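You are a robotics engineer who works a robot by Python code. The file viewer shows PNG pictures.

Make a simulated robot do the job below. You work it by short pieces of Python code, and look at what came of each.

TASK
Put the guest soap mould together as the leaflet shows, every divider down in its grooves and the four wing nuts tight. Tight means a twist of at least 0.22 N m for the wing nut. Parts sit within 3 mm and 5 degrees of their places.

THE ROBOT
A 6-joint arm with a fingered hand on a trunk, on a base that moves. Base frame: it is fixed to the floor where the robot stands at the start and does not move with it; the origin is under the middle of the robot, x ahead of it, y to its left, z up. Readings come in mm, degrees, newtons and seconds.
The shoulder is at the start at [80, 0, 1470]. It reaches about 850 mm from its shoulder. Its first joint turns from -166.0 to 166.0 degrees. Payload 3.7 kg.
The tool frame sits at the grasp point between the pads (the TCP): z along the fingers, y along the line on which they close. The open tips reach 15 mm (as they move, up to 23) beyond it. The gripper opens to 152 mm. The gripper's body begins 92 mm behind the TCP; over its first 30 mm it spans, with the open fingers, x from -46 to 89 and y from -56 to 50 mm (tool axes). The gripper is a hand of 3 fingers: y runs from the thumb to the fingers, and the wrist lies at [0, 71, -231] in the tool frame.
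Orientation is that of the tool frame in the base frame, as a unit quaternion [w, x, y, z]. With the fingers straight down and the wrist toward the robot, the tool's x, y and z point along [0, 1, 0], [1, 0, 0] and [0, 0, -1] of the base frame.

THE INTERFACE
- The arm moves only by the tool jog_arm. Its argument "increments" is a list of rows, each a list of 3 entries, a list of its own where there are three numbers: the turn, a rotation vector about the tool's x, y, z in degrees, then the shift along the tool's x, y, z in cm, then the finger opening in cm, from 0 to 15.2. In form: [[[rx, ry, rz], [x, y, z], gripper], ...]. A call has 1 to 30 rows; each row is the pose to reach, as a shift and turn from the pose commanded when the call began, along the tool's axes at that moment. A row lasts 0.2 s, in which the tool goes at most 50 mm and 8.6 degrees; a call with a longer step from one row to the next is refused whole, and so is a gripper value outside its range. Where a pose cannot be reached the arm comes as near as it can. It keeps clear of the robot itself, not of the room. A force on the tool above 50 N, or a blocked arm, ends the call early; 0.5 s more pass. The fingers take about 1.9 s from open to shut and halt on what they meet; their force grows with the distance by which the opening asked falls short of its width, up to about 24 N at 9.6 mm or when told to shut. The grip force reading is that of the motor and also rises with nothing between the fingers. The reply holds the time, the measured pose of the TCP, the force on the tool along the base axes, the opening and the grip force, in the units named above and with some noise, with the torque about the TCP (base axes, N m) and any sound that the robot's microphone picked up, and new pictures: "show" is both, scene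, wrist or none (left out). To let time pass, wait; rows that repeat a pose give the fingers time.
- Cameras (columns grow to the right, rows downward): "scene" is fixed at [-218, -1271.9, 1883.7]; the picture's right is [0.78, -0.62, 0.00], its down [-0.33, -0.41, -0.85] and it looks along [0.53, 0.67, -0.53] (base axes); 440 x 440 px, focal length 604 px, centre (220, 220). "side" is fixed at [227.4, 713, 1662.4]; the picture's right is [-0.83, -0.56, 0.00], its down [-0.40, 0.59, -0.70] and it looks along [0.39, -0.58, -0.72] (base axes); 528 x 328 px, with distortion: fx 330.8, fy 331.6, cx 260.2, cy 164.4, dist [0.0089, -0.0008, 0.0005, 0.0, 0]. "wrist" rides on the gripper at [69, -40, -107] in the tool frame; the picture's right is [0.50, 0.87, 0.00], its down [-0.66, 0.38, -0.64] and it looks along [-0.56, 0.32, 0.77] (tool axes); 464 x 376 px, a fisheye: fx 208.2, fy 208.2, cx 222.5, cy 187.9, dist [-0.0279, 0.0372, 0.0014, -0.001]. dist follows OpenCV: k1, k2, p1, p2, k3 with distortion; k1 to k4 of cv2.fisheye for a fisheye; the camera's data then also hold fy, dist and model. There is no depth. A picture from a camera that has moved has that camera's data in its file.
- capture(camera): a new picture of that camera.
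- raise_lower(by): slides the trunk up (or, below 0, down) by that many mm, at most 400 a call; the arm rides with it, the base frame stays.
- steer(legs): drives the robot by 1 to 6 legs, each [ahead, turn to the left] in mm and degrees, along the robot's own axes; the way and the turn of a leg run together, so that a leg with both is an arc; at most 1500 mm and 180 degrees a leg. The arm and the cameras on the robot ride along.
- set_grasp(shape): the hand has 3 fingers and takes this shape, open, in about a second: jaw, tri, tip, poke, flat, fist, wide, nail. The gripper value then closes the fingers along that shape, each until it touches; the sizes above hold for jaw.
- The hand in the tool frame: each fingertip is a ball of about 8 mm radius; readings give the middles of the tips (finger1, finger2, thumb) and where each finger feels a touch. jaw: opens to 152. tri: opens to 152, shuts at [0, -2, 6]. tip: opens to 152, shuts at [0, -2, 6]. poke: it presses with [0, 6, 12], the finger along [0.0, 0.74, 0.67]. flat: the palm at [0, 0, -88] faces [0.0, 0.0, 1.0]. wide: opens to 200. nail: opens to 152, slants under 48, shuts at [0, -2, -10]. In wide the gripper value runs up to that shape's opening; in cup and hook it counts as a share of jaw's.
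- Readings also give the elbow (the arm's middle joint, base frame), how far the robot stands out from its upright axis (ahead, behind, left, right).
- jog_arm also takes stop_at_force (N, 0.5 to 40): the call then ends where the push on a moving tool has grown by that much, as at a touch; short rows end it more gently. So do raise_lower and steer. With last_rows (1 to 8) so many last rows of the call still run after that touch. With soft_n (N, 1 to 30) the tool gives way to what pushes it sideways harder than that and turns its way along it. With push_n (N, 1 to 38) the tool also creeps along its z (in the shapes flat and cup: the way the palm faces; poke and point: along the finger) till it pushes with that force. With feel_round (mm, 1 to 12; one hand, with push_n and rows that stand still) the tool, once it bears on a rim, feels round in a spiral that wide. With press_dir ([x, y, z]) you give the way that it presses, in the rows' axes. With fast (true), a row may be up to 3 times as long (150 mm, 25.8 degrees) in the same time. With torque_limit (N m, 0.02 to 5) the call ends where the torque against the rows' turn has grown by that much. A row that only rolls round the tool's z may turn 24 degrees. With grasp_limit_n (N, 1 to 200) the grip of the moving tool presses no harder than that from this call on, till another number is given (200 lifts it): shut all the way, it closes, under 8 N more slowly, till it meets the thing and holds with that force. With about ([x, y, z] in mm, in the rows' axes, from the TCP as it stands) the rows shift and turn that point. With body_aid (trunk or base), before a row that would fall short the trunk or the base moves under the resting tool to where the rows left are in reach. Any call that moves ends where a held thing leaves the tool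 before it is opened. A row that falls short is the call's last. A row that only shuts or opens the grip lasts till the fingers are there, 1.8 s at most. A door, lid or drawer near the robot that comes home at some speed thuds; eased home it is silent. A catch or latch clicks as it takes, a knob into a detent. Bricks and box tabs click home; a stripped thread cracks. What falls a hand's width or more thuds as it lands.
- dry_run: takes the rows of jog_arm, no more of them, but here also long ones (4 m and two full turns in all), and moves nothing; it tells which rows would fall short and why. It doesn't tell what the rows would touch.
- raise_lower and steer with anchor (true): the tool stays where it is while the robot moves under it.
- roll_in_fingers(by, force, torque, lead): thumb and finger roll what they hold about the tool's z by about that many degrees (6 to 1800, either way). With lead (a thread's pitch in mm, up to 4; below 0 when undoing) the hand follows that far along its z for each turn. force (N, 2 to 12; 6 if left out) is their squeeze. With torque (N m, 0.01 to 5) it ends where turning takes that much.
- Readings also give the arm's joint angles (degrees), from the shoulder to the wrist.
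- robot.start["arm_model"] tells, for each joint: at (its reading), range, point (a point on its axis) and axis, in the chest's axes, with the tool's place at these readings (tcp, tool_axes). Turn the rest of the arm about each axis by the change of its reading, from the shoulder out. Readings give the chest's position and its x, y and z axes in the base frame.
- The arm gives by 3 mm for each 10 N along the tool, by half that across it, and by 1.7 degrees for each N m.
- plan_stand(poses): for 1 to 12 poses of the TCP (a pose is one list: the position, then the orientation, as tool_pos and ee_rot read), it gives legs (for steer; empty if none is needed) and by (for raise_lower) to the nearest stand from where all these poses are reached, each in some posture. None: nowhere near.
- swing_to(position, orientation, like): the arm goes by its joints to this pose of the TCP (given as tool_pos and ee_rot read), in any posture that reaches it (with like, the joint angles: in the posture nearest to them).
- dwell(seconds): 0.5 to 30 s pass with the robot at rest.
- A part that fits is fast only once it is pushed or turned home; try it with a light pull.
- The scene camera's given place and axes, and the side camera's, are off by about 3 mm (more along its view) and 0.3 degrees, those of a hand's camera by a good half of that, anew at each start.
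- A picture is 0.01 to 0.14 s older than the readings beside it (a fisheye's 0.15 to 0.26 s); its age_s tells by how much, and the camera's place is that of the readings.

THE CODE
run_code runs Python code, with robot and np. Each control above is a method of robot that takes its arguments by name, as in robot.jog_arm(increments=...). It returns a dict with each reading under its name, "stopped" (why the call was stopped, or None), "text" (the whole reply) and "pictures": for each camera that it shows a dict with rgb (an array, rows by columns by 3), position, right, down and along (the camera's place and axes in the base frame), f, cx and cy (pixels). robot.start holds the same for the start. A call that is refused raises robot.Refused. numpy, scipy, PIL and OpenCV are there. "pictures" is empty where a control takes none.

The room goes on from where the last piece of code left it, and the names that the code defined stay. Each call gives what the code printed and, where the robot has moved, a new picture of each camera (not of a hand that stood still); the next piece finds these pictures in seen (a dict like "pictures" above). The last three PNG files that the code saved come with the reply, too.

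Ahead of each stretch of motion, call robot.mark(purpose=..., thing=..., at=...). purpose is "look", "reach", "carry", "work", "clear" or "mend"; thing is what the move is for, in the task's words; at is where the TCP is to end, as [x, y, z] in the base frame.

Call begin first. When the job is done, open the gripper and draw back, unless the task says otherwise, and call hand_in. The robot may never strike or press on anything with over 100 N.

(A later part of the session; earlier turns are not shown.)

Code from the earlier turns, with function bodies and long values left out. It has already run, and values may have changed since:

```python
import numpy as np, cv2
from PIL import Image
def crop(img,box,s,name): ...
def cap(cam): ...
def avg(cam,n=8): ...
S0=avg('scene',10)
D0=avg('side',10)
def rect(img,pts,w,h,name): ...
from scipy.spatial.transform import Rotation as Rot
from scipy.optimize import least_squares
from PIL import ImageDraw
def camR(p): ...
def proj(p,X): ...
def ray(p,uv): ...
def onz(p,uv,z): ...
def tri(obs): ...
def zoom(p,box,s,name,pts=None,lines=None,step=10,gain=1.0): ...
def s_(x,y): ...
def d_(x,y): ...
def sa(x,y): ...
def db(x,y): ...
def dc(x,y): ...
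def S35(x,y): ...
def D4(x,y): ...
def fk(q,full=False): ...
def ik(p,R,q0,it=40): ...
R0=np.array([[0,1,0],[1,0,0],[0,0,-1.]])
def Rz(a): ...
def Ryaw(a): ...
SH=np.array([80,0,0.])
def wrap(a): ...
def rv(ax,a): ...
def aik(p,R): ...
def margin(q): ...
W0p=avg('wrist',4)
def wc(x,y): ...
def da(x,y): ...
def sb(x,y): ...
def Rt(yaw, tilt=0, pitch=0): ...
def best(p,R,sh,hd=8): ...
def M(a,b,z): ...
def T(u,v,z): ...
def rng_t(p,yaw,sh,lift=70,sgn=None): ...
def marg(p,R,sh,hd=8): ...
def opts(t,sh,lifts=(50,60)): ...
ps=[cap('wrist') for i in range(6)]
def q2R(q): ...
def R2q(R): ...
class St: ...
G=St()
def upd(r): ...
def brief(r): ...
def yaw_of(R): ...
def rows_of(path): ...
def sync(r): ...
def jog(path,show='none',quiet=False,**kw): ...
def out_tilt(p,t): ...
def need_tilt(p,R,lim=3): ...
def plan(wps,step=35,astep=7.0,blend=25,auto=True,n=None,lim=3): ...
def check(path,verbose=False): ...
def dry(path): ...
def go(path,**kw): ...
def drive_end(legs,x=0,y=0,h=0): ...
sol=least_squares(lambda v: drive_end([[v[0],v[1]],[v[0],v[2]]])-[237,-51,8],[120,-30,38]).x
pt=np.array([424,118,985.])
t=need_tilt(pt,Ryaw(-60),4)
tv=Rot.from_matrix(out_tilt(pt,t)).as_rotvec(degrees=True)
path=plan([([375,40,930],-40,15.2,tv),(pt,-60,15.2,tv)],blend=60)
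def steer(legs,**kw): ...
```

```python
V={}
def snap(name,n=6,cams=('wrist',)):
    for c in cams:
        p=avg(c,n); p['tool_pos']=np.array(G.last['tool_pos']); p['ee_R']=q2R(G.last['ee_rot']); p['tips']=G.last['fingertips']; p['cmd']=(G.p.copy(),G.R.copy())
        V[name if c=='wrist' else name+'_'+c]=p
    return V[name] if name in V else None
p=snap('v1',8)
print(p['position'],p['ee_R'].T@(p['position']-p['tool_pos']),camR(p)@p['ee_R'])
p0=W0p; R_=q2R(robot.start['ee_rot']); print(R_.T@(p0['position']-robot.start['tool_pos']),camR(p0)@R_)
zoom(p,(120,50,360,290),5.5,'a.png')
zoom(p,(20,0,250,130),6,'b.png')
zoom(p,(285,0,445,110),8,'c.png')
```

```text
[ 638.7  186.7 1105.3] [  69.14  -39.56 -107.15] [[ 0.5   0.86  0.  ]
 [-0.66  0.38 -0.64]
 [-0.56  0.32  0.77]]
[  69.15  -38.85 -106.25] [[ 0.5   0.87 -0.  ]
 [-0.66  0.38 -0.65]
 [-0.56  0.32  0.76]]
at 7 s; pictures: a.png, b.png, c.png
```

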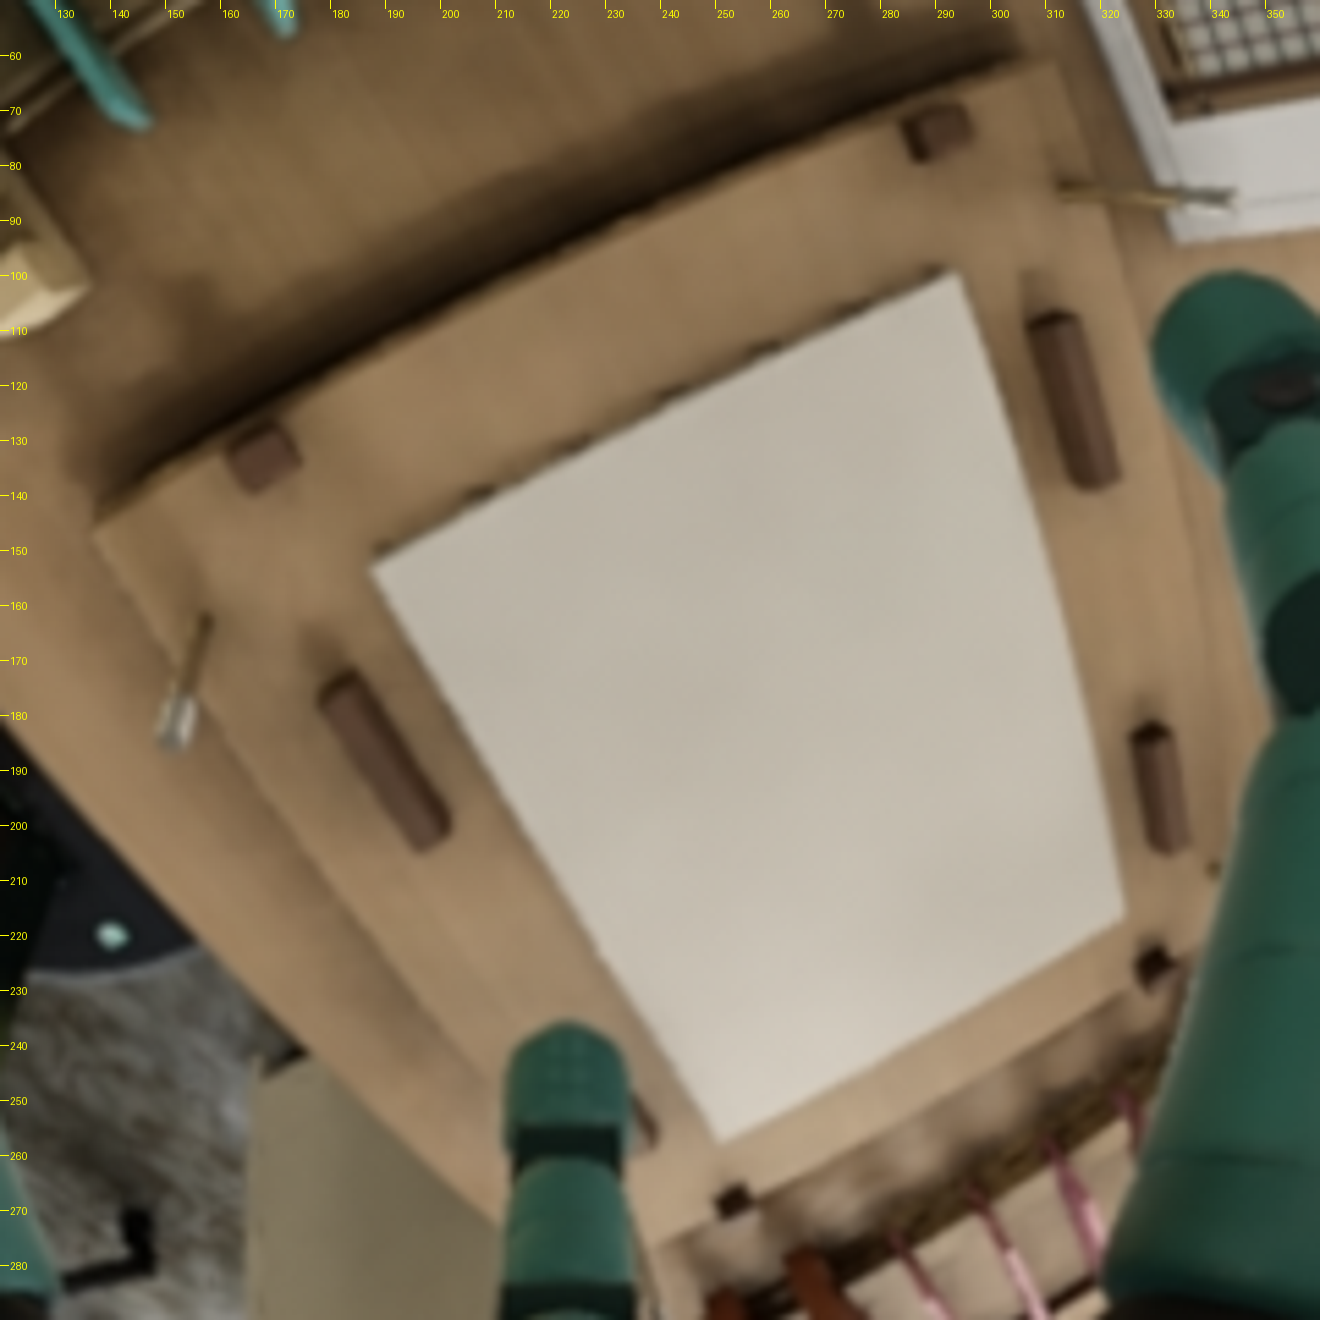

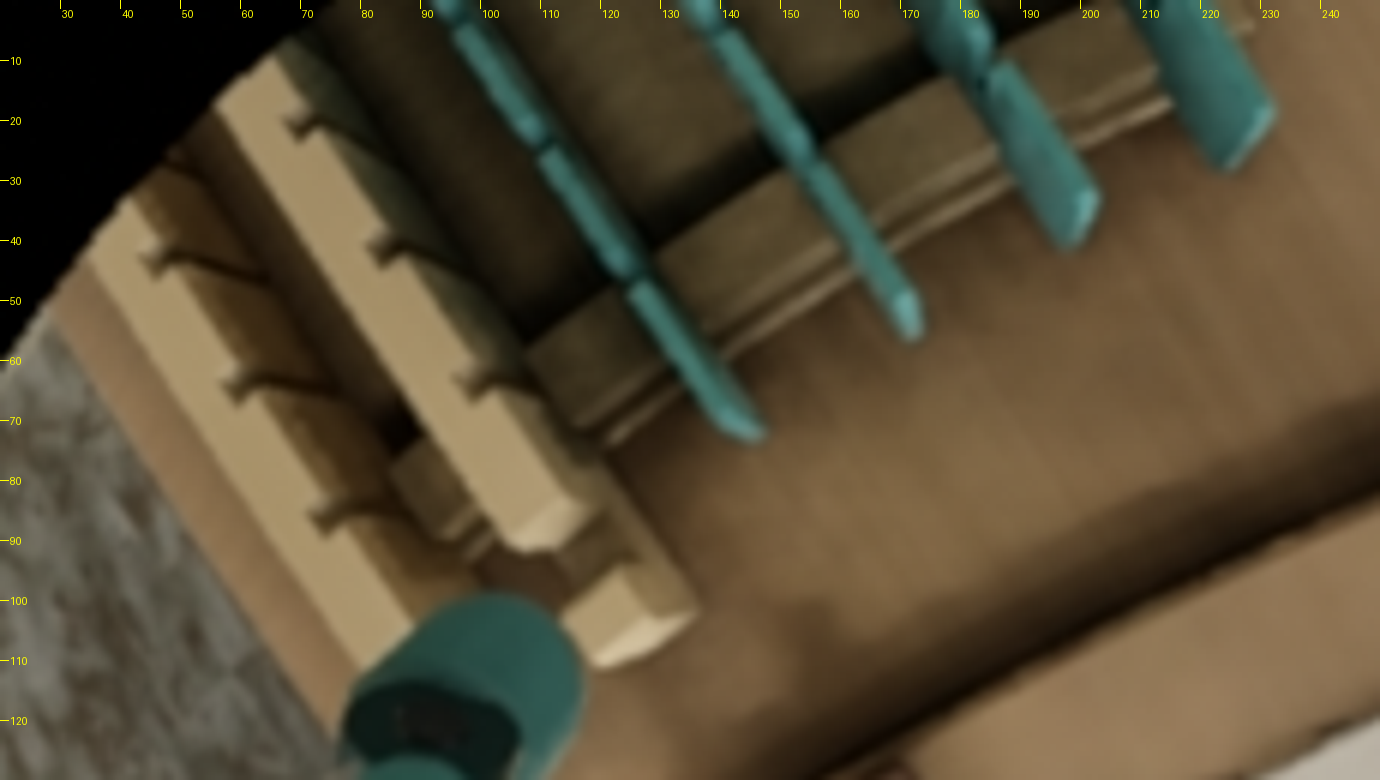

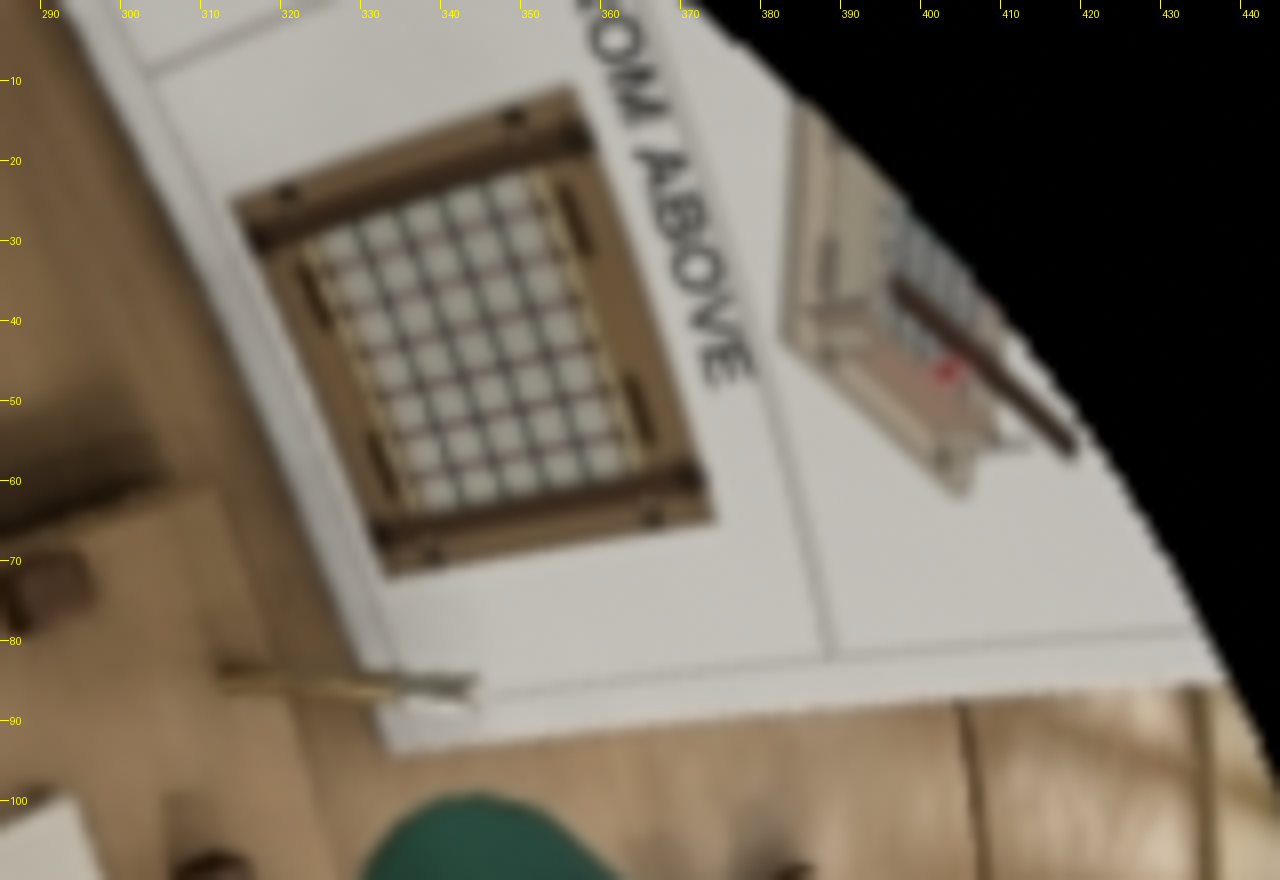

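```python
src=r'''
import numpy as np, cv2
from scipy.ndimage import map_coordinates, gaussian_filter
from scipy.spatial.transform import Rotation as Rot
PAR={}   # name -> value
PRI={}   # name -> (mean, sigma)
def setp(name,v,s=None):
    PAR[name]=float(v)
    if s is not None: PRI[name]=(float(v),s)
def pose_names(n): return [n+'.'+k for k in('x','y','z','rx','ry','rz')]
def setpose(n,v,s):
    for k,a,b in zip(pose_names(n),v,s): setp(k,a,b)
def getpose(n,P=None):
    P=P or PAR; v=[P[k] for k in pose_names(n)]
    return np.array(v[:3]),Rot.from_euler('xyz',v[3:],degrees=True).as_matrix()
def viewcam(vn,P=None):
    """corrected camera dict and corrected tool pose"""
    P=P or PAR; v=V[vn]; c={k:v[k] for k in('f','cx','cy','fy','dist','model') if k in v}
    R=v['R0']; p=v['p0']
    if v['cam']=='wrist':
        t,dR=getpose('V'+vn,P); Rt_=dR@R; pt=p+t      # tool pose
        t2,dR2=getpose('HE',P)
        pc=pt+Rt_@(CAMT+t2); Rc=CAMR@dR2.T@Rt_.T
        c['tool']=(pt,Rt_)
    else:
        t,dR=getpose('C'+v['cam'],P); pc=p+t; Rc=R@dR.T
    c['position']=pc; c['right'],c['down'],c['along']=Rc
    return c
def addview(vn,cam='wrist',sig=(0.35,0.08)):
    v=V[vn]; v['cam']=cam
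    if cam=='wrist':
        Rt_=camR(v).T@CAMR; v['R0']=Rt_; v['p0']=v['position']-Rt_@CAMT
        setpose('V'+vn,[0]*6,[sig[0]]*3+[sig[1]]*3)
    else: v['R0']=camR(v); v['p0']=np.array(v['position'])
    v['im']=gaussian_filter(v['rgb'].astype(float),(0.4,0.4,0))
# objects: OBJ[name]=dict(shape=fn(P)->(edges,boxes), frame='world'|'tool'|parent name)
OBJ={}
def objpose(on,cam,P):
    o=OBJ[on]; t,R=getpose(on,P); f=o.get('frame','world')
    if f=='tool': pt,Rt_=cam['tool']; return pt+Rt_@t,Rt_@R
    if f!='world': pt,Rt_=objpose(f,cam,P); return pt+Rt_@t,Rt_@R
    return t,R
def hit_boxes(o,X,boxes,eps=0.6):
    d=X-o; L=np.linalg.norm(d,axis=1); d=d/L[:,None]; hid=np.zeros(len(X),bool)
    for t,R,lo,hi in boxes:
        oo=R.T@(o-t); dd=d@R; dd=np.where(np.abs(dd)<1e-9,1e-9,dd)
        a=(lo+0.15-oo)/dd; b=(hi-0.15-oo)/dd
        t0=np.minimum(a,b).max(1); t1=np.maximum(a,b).min(1)
        hid|=(t0<t1)&(t0<L-eps)&(t1>0)
    return hid
def scene_boxes(vn,cam,P):
    bs=[]
    for on in V[vn]['objs']:
        t,R=objpose(on,cam,P)
        for lo,hi in OBJ[on]['shape'](P)[1]: bs.append((t,R,np.array(lo,float),np.array(hi,float)))
    return bs
def epoint(e,s,oc):
    """point on an edge; a cylinder's side (radius e[3]) depends on the camera's place oc in the object's frame"""
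    A=np.array(e[1],float);B=np.array(e[2],float); X=A+np.outer(s,B-A)
    if len(e)>3:
        n=np.cross(B-A,A-oc); X=X+e[3]*n/np.linalg.norm(n)
    return X
def samples(vn,on,P,spacing=2.0,sel=None,margin=2.0):
    cam=viewcam(vn,P); v=V[vn]; t,R=objpose(on,cam,P); oc=R.T@(cam['position']-t)
    bs=scene_boxes(vn,cam,P); out=[]; H,W=v['rgb'].shape[:2]
    for i,e in enumerate(OBJ[on]['shape'](P)[0]):
        if sel is not None and not sel(e[0]): continue
        uv=proj(cam,epoint(e,np.linspace(0,1,9),oc)@R.T+t); Lp=np.linalg.norm(np.diff(uv,axis=0),axis=1).sum()
        if Lp<3 or Lp>2000: continue
        m=min(0.45,margin/Lp); n=max(1,int((Lp-2*margin)/spacing)+1)
        s=np.linspace(m,1-m,n) if n>1 else np.array([0.5])
        X=epoint(e,s,oc)@R.T+t; uv=proj(cam,X); uv2=proj(cam,epoint(e,s+1e-3,oc)@R.T+t)
        tg=uv2-uv; tg/=np.linalg.norm(tg,axis=1)[:,None]; nr=np.stack([-tg[:,1],tg[:,0]],1)
        ok=(uv[:,0]>3)&(uv[:,0]<W-3)&(uv[:,1]>3)&(uv[:,1]<H-3)&((X-cam['position'])@cam['along']>0)
        if v['cam']=='wrist': ok&=np.hypot(uv[:,0]-222.5,uv[:,1]-187.9)<236
        if 'mask' in v:
            iu=np.clip(uv[:,0].astype(int),0,W-1); iv=np.clip(uv[:,1].astype(int),0,H-1); ok&=~v['mask'][iv,iu]
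        if ok.any(): ok&=~hit_boxes(cam['position'],X,bs)
        if ok.any(): out.append((i,e[0],s[ok],uv[ok],nr[ok]))
    return out
def measure(vn,on,w=2.5,thr=5,sel=None,P=None,spacing=2.0):
    P=P or PAR; im=V[vn]['im']; obs=[]
    ds=np.arange(-w-1,w+1.01,0.25)
    for i,nm,s,uv,nr in samples(vn,on,P,sel=sel,spacing=spacing):
        tg=np.stack([nr[:,1],-nr[:,0]],1); prof=0
        for a in(-1,0,1):
            Q=uv[:,None,:]+ds[None,:,None]*nr[:,None,:]+a*tg[:,None,:]-0.5
            prof=prof+np.stack([map_coordinates(im[:,:,c],[Q[...,1],Q[...,0]],order=1,mode='nearest') for c in range(3)],-1)/3
        g=np.linalg.norm(prof[:,4:]-prof[:,:-4],axis=2)/np.sqrt(3); dd=ds[2:-2]
        g=gaussian_filter(g,(0,1.2))
        pk=np.zeros_like(g,bool); pk[:,1:-1]=(g[:,1:-1]>=g[:,:-2])&(g[:,1:-1]>g[:,2:])
        sc=np.where(pk,g*np.exp(-0.5*(dd/(0.8*w))**2),0); j=sc.argmax(1); r=np.arange(len(j))
        ok=(sc[r,j]>0)&(g[r,j]>thr); j=np.clip(j,1,len(dd)-2)
        a,b,c=g[r,j-1],g[r,j],g[r,j+1]; off=dd[j]+0.25*np.clip(0.5*(a-c)/np.minimum(a-2*b+c,-1e-9),-1,1)
        if ok.any(): obs.append(dict(v=vn,o=on,i=i,nm=nm,s=s[ok],uv=(uv+off[:,None]*nr)[ok],n=nr[ok],g=b[ok],off=off[ok]))
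    return obs
def resid(obs,P,raw=False):
    out=[]; cams={}; shp={}; ps={}; groups={}
    for ob in obs: groups.setdefault((ob['v'],ob['o']),[]).append(ob)
    for (vn,on),L in groups.items():
        if vn not in cams: cams[vn]=viewcam(vn,P)
        cam=cams[vn]
        if on not in shp: shp[on]=OBJ[on]['shape'](P)[0]
        t,R=objpose(on,cam,P); oc=R.T@(cam['position']-t)
        X=np.vstack([epoint(shp[on][ob['i']],ob['s'],oc) for ob in L])@R.T+t
        r=((proj(cam,X)-np.vstack([ob['uv'] for ob in L]))*np.vstack([ob['n'] for ob in L])).sum(1)
        if raw:
            k=0
            for ob in L: ob['r']=r[k:k+len(ob['s'])]; k+=len(ob['s'])
        out.append(r)
    return np.concatenate(out)
def weights(obs):
    groups={}
    for ob in obs: groups.setdefault((ob['v'],ob['o']),[]).append(ob)
    w=[]
    for k,L in groups.items():
        for ob in L:
            n=len(ob['s']); sg=np.sqrt(0.2**2+n*0.12**2+(2.0/ob['g'])**2)   # an edge's samples share a bias
            w.append(ob.get('w',1.0)/sg)
    return np.concatenate(w)
def solve(obs,free,it=4,c=0.5):
    free=list(dict.fromkeys(free)); w=weights(obs)
    for k in range(it):
        r=resid(obs,PAR); J=np.zeros((len(r),len(free)))
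        if k<2 or k==it-1 or True:
            for j,f in enumerate(free):
                Q=dict(PAR); Q[f]+=1e-3; J[:,j]=(resid(obs,Q)-r)/1e-3
        ps=np.array([1/PRI[f][1] if f in PRI else 1e-3 for f in free]); pm=np.array([PAR[f]-PRI[f][0] if f in PRI else 0 for f in free])
        dx=np.zeros(len(free))
        for q in range(12):
            rr=r+J@dx; cc=c*(4 if (k==0 and q<3) else 1); ww=w/np.sqrt(1+(rr/cc)**2)
            A=J*ww[:,None]; Hh=A.T@A+np.diag(ps**2); dx=-np.linalg.solve(Hh,A.T@(r*ww)+ps**2*pm)
        for f,d in zip(free,dx): PAR[f]+=d
        if np.abs(dx).max()<0.02: break
    r=resid(obs,PAR,True); sd=np.sqrt(np.diag(np.linalg.inv(Hh)))
    return dict(zip(free,sd)),r
def fit(pairs,free,ws=(4,2.5,1.5),extra=[],show=True,thr=5,it=2):
    for w in ws:
        obs=[]
        for pr in pairs: obs+=measure(pr[0],pr[1],w=w,sel=pr[2] if len(pr)>2 else None,thr=thr)
        sd,r=solve(obs+extra,free,it=it)
    if show:
        print('n',len(r),'median |r| %.2f'%np.median(np.abs(r)),'  '.join('%s=%.2f(%.2f)'%(f,PAR[f],sd[f]) for f in sd if show=='all' or f[0]!='V'))
    return obs
def overlay(vn,box,s,name,ons=None,obs=None,gain=1.0,sel=None,dots=True):
    v=V[vn]; zoom(v,box,s,name,gain=gain,step=20 if s<5 else 10)
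    im=Image.open(name); d=ImageDraw.Draw(im); x0,y0=box[:2]
    for on in (ons or v['objs']):
        for i,nm,ss,uv,nr in samples(vn,on,PAR,spacing=1.5,sel=sel,margin=0.01):
            for u,w in uv: X=(u-x0)*s;Y=(w-y0)*s; d.rectangle([X-0.7,Y-0.7,X+0.7,Y+0.7],fill=(0,255,0))
    for ob in obs or []:
        if ob['v']==vn:
            for u,w in ob['uv']: X=(u-x0)*s;Y=(w-y0)*s; d.rectangle([X-0.7,Y-0.7,X+0.7,Y+0.7],fill=(255,0,0))
    im.save(name)
def polymask(shape,polys):
    m=np.zeros(shape[:2],np.uint8)
    for p in polys: cv2.fillPoly(m,[np.int32(np.round(p))],1)
    return m.astype(bool)
def rect_edges(nm,x0,x1,y0,y1,z):
    return [(nm+'.x0',(x0,y0,z),(x0,y1,z)),(nm+'.x1',(x1,y0,z),(x1,y1,z)),(nm+'.y0',(x0,y0,z),(x1,y0,z)),(nm+'.y1',(x0,y1,z),(x1,y1,z))]
'''
open('fitlib.py','w').write(src); exec(src)
# nominal camera mount in the tool frame
CAMT=np.array([69.14,-39.6,-106.9])
CAMR=camR(V['v1'])@V['v1']['ee_R']; print(CAMR.round(4).tolist())
a=np.radians(-30); e=np.radians(40)
al=np.array([-np.sin(e)*np.cos(a),-np.sin(e)*np.sin(a),np.cos(e)]); rt=np.array([0.5,np.sqrt(3)/2,0]); CAMR=np.array([rt,np.cross(al,rt),al]); print(CAMR.round(4).tolist())
setpose('HE',[0]*6,[1.5,1.5,1.5,.25,.25,.25]); setpose('Cscene',[0]*6,[4,4,4,.3,.3,.3]); setpose('Cside',[0]*6,[4,4,4,.3,.3,.3])
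V['S0']=S0; V['D0']=D0; addview('S0','scene'); addview('D0','side'); addview('v1')
MASK_OPEN=polymask((376,464),[np.array([[40,376],[65,320],[68,300],[52,190],[52,160],[72,135],[74,112],[98,96],[112,100],[120,115],[108,135],[102,180],[135,285],[144,308],[170,298],[206,296],[208,240],[222,232],[238,240],[241,298],[305,308],[317,282],[346,178],[337,140],[325,115],[332,100],[345,96],[372,112],[375,132],[396,160],[396,190],[378,300],[382,320],[405,376]])])
V['v1']['mask']=MASK_OPEN
setpose('base',[701.7,-2.6,838,0,0,3.3],[20,20,20,0.02,0.02,5])
for k,v_ in dict(La=83,Lb=117,Lh=3,Sa=124.5,Sb=124.5,Sh=68,Sr=2,Sr2=3,Ba=138,Bb=160).items(): setp(k,v_,5)
def base_shape(P):
    E=rect_edges('liner',-P['La'],P['La'],-P['Lb'],P['Lb'],P['Lh'])
    E+=rect_edges('board',-P['Ba'],P['Ba'],-P['Bb'],P['Bb'],0)
    for sa_ in(-1,1):
        for sb_ in(-1,1):
            x,y=sa_*P['Sa'],sb_*P['Sb']
            for sg in(-1,1):
                E.append(('stud%+d%+d'%(sa_,sb_),(x,y,3),(x,y,P['Sh']-22),sg*P['Sr']))
                E.append(('thread%+d%+d'%(sa_,sb_),(x,y,P['Sh']-14),(x,y,P['Sh']-2),sg*P['Sr2']))
    return E,[((-P['Ba'],-P['Bb'],-12),(P['Ba'],P['Bb'],0)),((-P['La'],-P['Lb'],0),(P['La'],P['Lb'],P['Lh']))]
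OBJ['base']=dict(shape=base_shape)
for k in('S0','D0','v1'): V[k]['objs']=['base']
lin=lambda n:n.startswith('liner')
fr=pose_names('base')+['La','Lb']+pose_names('Cscene')+pose_names('Cside')+pose_names('HE')+pose_names('Vv1')
o=fit([(k,'base',lin) for k in('S0','D0','v1')],fr,ws=(6,4,2.5,1.5),thr=10)
overlay('v1',(120,50,360,290),5.5,'a.png'); overlay('S0',(125,195,275,295),7,'b.png'); overlay('D0',(195,105,325,210),8,'c.png')
```

```text
[[0.5019, 0.8649, 0.0008], [-0.6614, 0.3845, -0.644], [-0.5573, 0.3227, 0.765]]
[[0.5, 0.866, 0.0], [-0.6634, 0.383, -0.6428], [-0.5567, 0.3214, 0.766]]
n 405 median |r| 0.08 base.x=701.19(1.94)  base.y=-1.54(1.69)  base.z=840.06(2.05)  base.rx=0.00(0.02)  base.ry=0.00(0.02)  base.rz=3.70(0.20)  La=82.75(0.32)  Lb=117.26(0.40)  Cscene.x=0.17(3.62)  Cscene.y=3.21(3.73)  Cscene.z=-0.22(3.72)  Cscene.rx=-0.22(0.12)  Cscene.ry=-0.04(0.15)  Cscene.rz=0.32(0.14)  Cside.x=-1.06(3.17)  Cside.y=4.87(3.00)  Cside.z=3.53(3.47)  Cside.rx=-0.26(0.16)  Cside.ry=-0.22(0.19)  Cside.rz=0.13(0.19)  HE.x=-0.74(1.44)  HE.y=0.95(1.42)  HE.z=0.33(1.46)  HE.rx=-0.05(0.20)  HE.ry=-0.07(0.21)  HE.rz=0.02(0.19)
at 7 s; pictures: a.png, b.png, c.png
```

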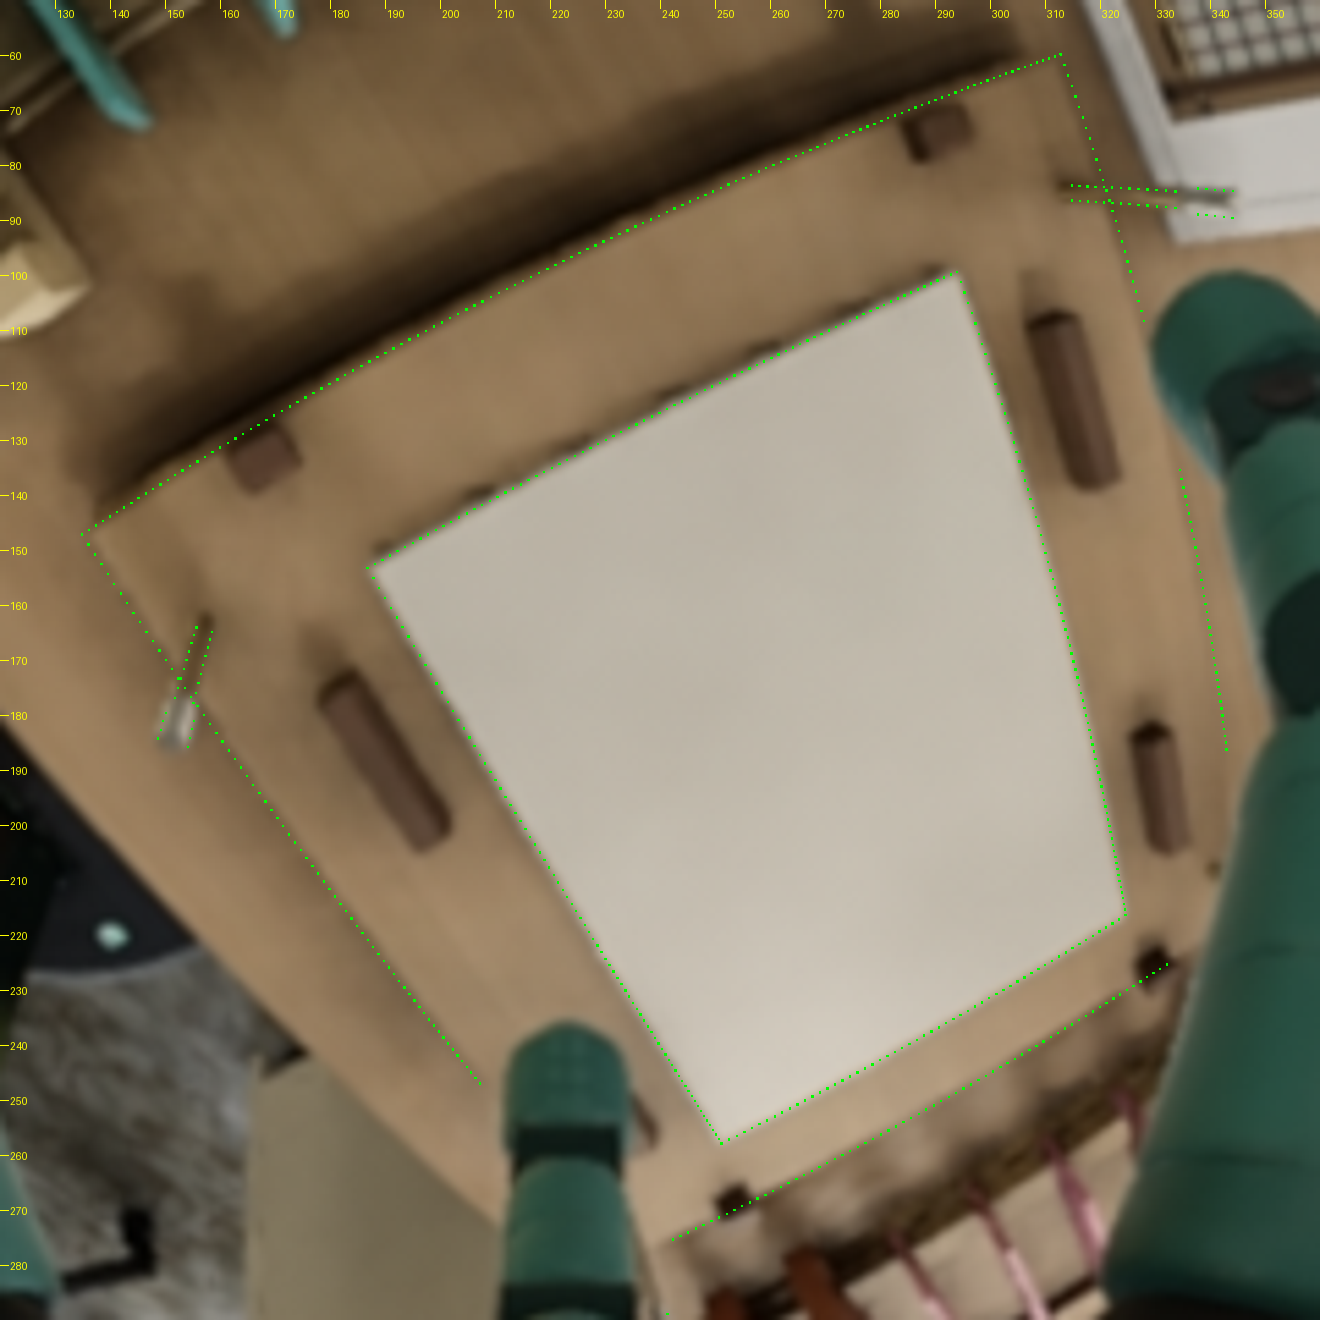

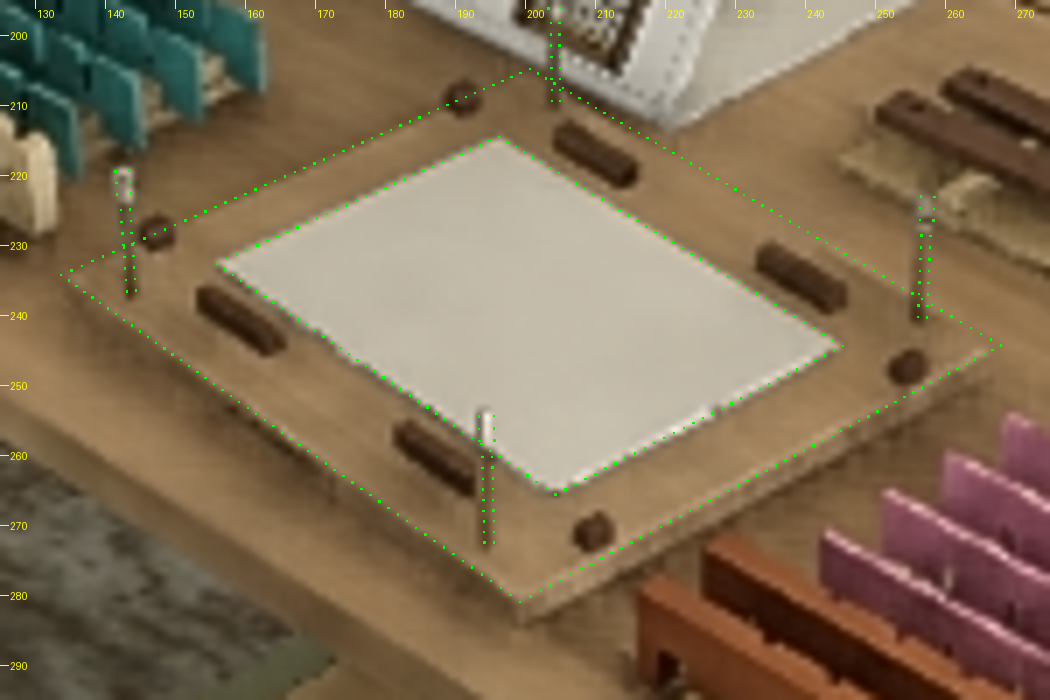

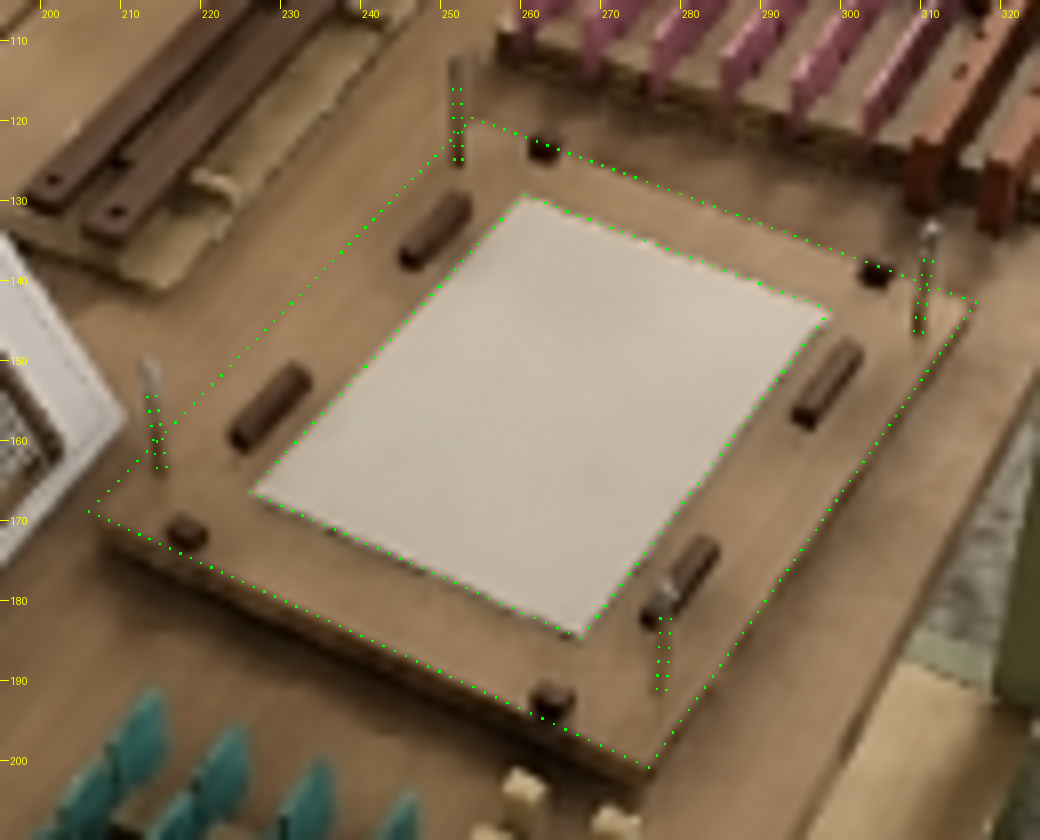

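```python
for k,v_,s_0 in (('Wt',6.5,2),('WL',144,5),('WH',42,8),('Wn',7.5,2),('Wy',124.5,3),('Wd',21,6),('pitch',34,2),('Gw',2.5,1),('Gd',5,2),('Dt',1.75,1),('TL',120,5),('DH',36,6),('Sw',2.3,1)): setp(k,v_,s_0)
def wall_shape(P):
    t,L,H,n,Y,d,pt=P['Wt'],P['WL'],P['WH'],P['Wn'],P['Wy'],P['Wd'],P['pitch']
    E=[('top.x0',(-t,-Y+n,0),(-t,Y-n,0))]
    ys=[-Y+n-4]+[pt*(k-2.5) for k in range(6)]+[Y-n+4]
    for a,b in zip(ys[:-1],ys[1:]): E.append(('top.x1',(t,a+4,0),(t,b-4,0)))
    for s in(-1,1):
        E+=[('topend',(-t,s*L,0),(t,s*L,0)),('botend',(-t,s*L,-H),(t,s*L,-H)),('notchtop',(-t,s*(Y-n),0),(t,s*(Y-n),0)),('notchtop',(-t,s*(Y+n),0),(t,s*(Y+n),0))]
        E.append(('bot',(s*t,-L,-H),(s*t,L,-H)))
        for sx in(-1,1):
            E+=[('ear',(sx*t,s*(Y+n),0),(sx*t,s*L,0)),('vend',(sx*t,s*L,0),(sx*t,s*L,-H)),('vnotch',(sx*t,s*(Y-n),0),(sx*t,s*(Y-n),-d)),('vnotch',(sx*t,s*(Y+n),0),(sx*t,s*(Y+n),-d)),('notchbot',(sx*t,s*(Y-n),-d),(sx*t,s*(Y+n),-d))]
    for k in range(6):
        y=pt*(k-2.5)
        for s in(-1,1): E+=[('groove',(t,y+s*P['Gw'],-4),(t,y+s*P['Gw'],-H)),('gtop',(t,y+s*P['Gw'],0),(t-P['Gd'],y+s*P['Gw'],0))]
    return E,[((-t,-L,-H),(t,L,-d)),((-t,-Y+n,-d-1),(t,Y-n,0)),((-t,Y+n,-d-1),(t,L,0)),((-t,-L,-d-1),(t,-Y-n,0))]
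def teal_shape(P):
    t,L,H,pt=P['Dt'],P['TL'],P['DH'],P['pitch']; E=[]
    ys=[-L-3]+[pt*(k-2.5) for k in range(6)]+[L+3]
    for s in(-1,1):
        for a,b in zip(ys[:-1],ys[1:]): E.append(('top.x%d'%(s>0),(s*t,a+4,0),(s*t,b-4,0)))
        E+=[('bot',(s*t,-L,-H),(s*t,L,-H)),('topend',(-t,s*L,0),(t,s*L,0))]
        for sx in(-1,1): E.append(('vend',(sx*t,s*L,0),(sx*t,s*L,-H)))
        for k in range(6):
            for sy in(-1,1): y=pt*(k-2.5)+sy*P['Sw']; E.append(('slot',(s*t,y,-2),(s*t,y,-H/2)))
    return E,[((-t,-L,-H),(t,L,0))]
for n_,c in (('w1',(520.5,338)),('w2',(558.5,343))):
    setpose(n_,[c[0],c[1],877,0,0,7.6],[20,20,20,.3,.3,5]); OBJ[n_]=dict(shape=wall_shape)
for i in range(4):
    setpose('t%d'%(i+1),[595.5+38.2*i,348+5*i,873,0,0,7.6],[20,20,20,.3,.3,5]); OBJ['t%d'%(i+1)]=dict(shape=teal_shape)
RK=['w1','w2','t1','t2','t3','t4']
for k in('D0','v1'): V[k]['objs']=['base']+RK
overlay('v1',(20,0,250,130),6,'a.png'); overlay('D0',(160,185,285,305),10,'b.png')
```

```text
at 7 s; pictures: a.png, b.png
```

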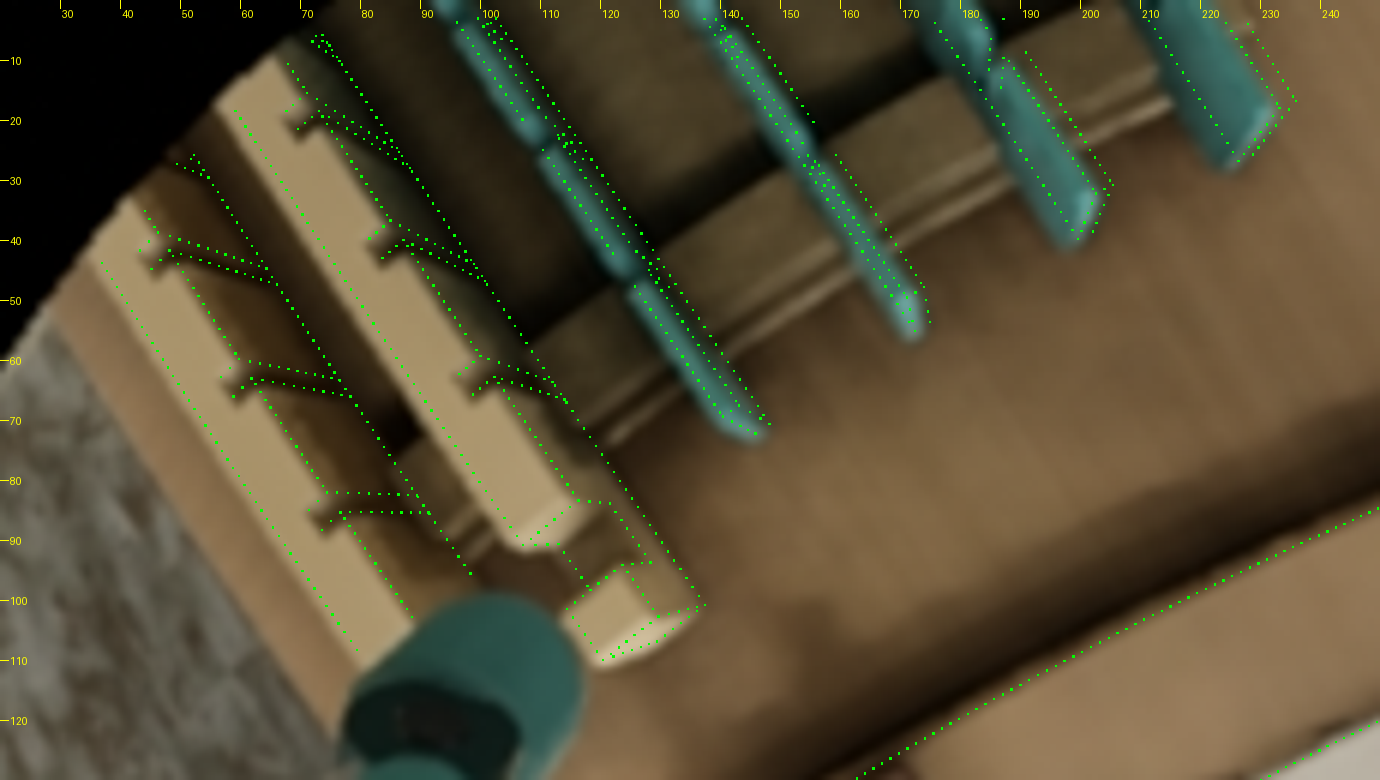

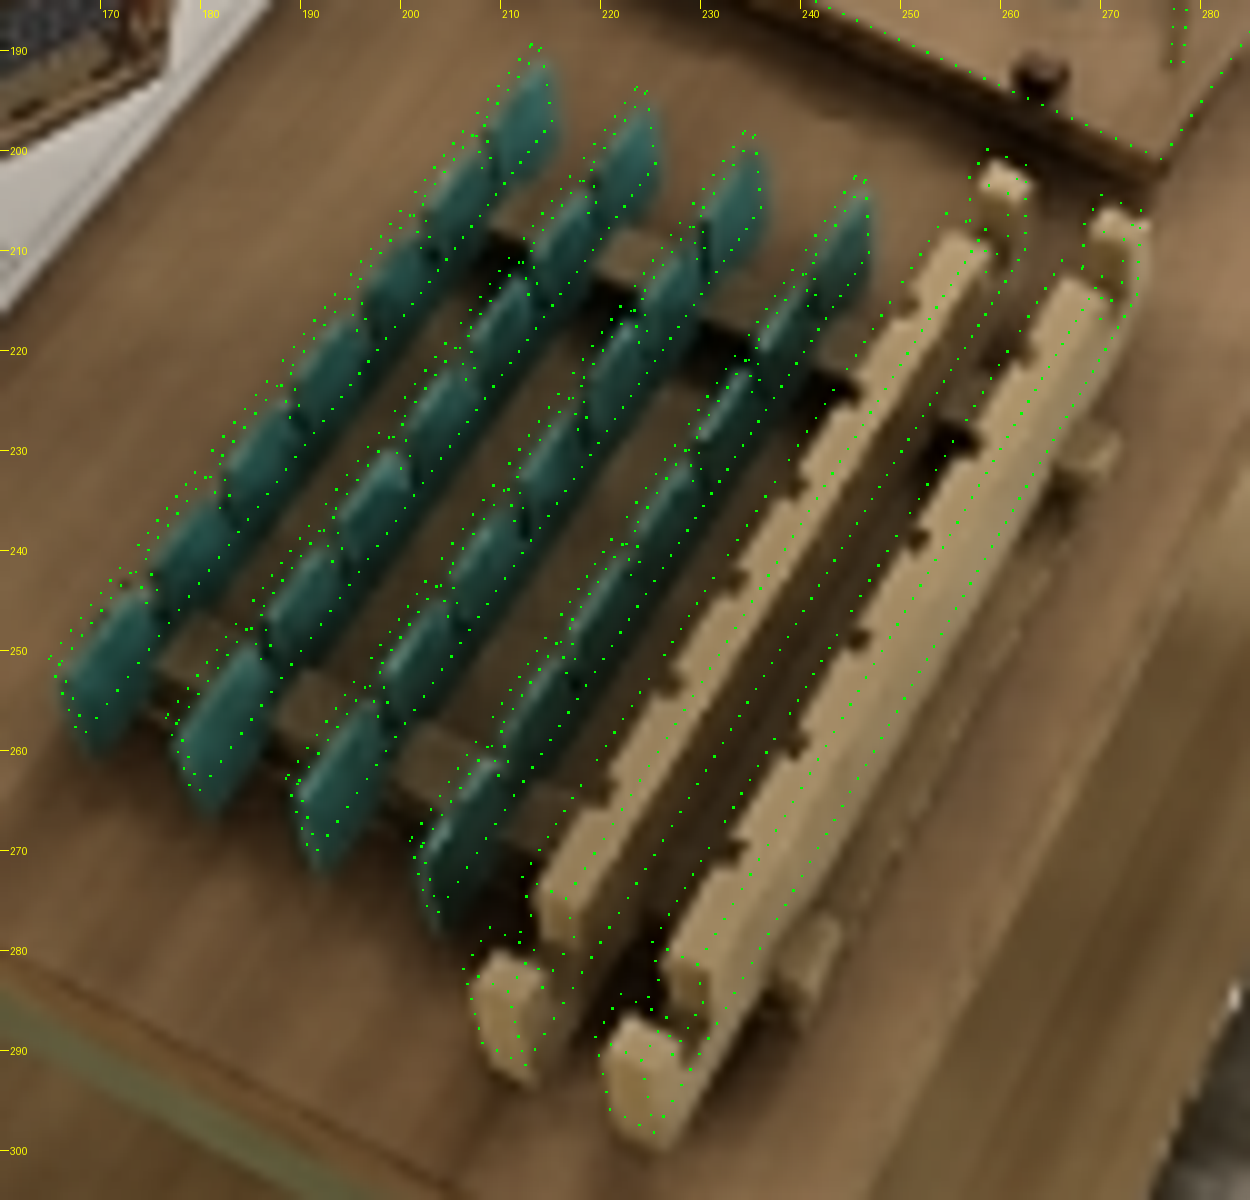

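```python
robot.mark(purpose='reach',thing='first side wall',at=[557,343,870])
path=plan([([557,343,912],-52.4,3.6)])
check(path,True)
if check(path)>0:
    r=go(path); p=snap('v2',8,('wrist','side','scene'))
    zoom(p,(0,0,464,376),3,'a.png',step=20)
    zoom(V['v2_side'],(180,130,320,300),7,'b.png')
    zoom(V['v2_scene'],(50,110,170,240),8,'c.png')
```

```text
[634. 143. 980.] -51 tilt 16 14.4 [  -9.    5.  109.   43. -109.   79.]
[623. 171. 971.] -51 tilt 14 12.9 [ -14.    6.  106.   41. -106.   84.]
[612. 199. 961.] -52 tilt 11 11.4 [ -20.    8.  102.   40. -102.   87.]
[602. 228. 951.] -52 tilt 9 9.9 [-25.  10.  97.  40. -99.  91.]
[591. 256. 942.] -52 tilt 7 8.3 [-29.  12.  92.  39. -96.  94.]
[580. 284. 932.] -52 tilt 5 6.8 [-33.  15.  85.  39. -92.  97.]
[569. 312. 923.] -52 tilt 2 5.3 [-37.  19.  78.  39. -88.  99.]
[561. 333. 915.] -52 tilt 1 4.1 [-39.  22.  72.  39. -85. 100.]
[557. 343. 912.] -52 tilt 0 3.6 [-41.  24.  68.  39. -84. 100.]
rows 9 min margin 6.0
rows 9 min margin 6.0
t 9.4 stop None pos [556.6, 342.7, 911.4] yaw -52.55 zax [ 0.   -0.01 -1.  ] F [0.4, -0.3, 0.3] T [0.0, 0.04, 0.0] gap 39.5 gf 0.1
    fingertips: [[24.7, 14.0, 7.0], [-23.2, 14.1, 7.2], [-0.6, -29.5, 5.4]] | joint angles: [-40.6, 23.8, 0.0, 67.5, 39.0, -83.7, 99.9] | joints allow a turn about the tool's z of: [60.0, -70.0] | chest position: [238.0, -51.0, 1469.3]
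    cmd-meas [0.4 0.3 0.6] [0.36 0.   0.15]
at 9 s; pictures: scene, wrist, side, a.png, b.png, c.png
```

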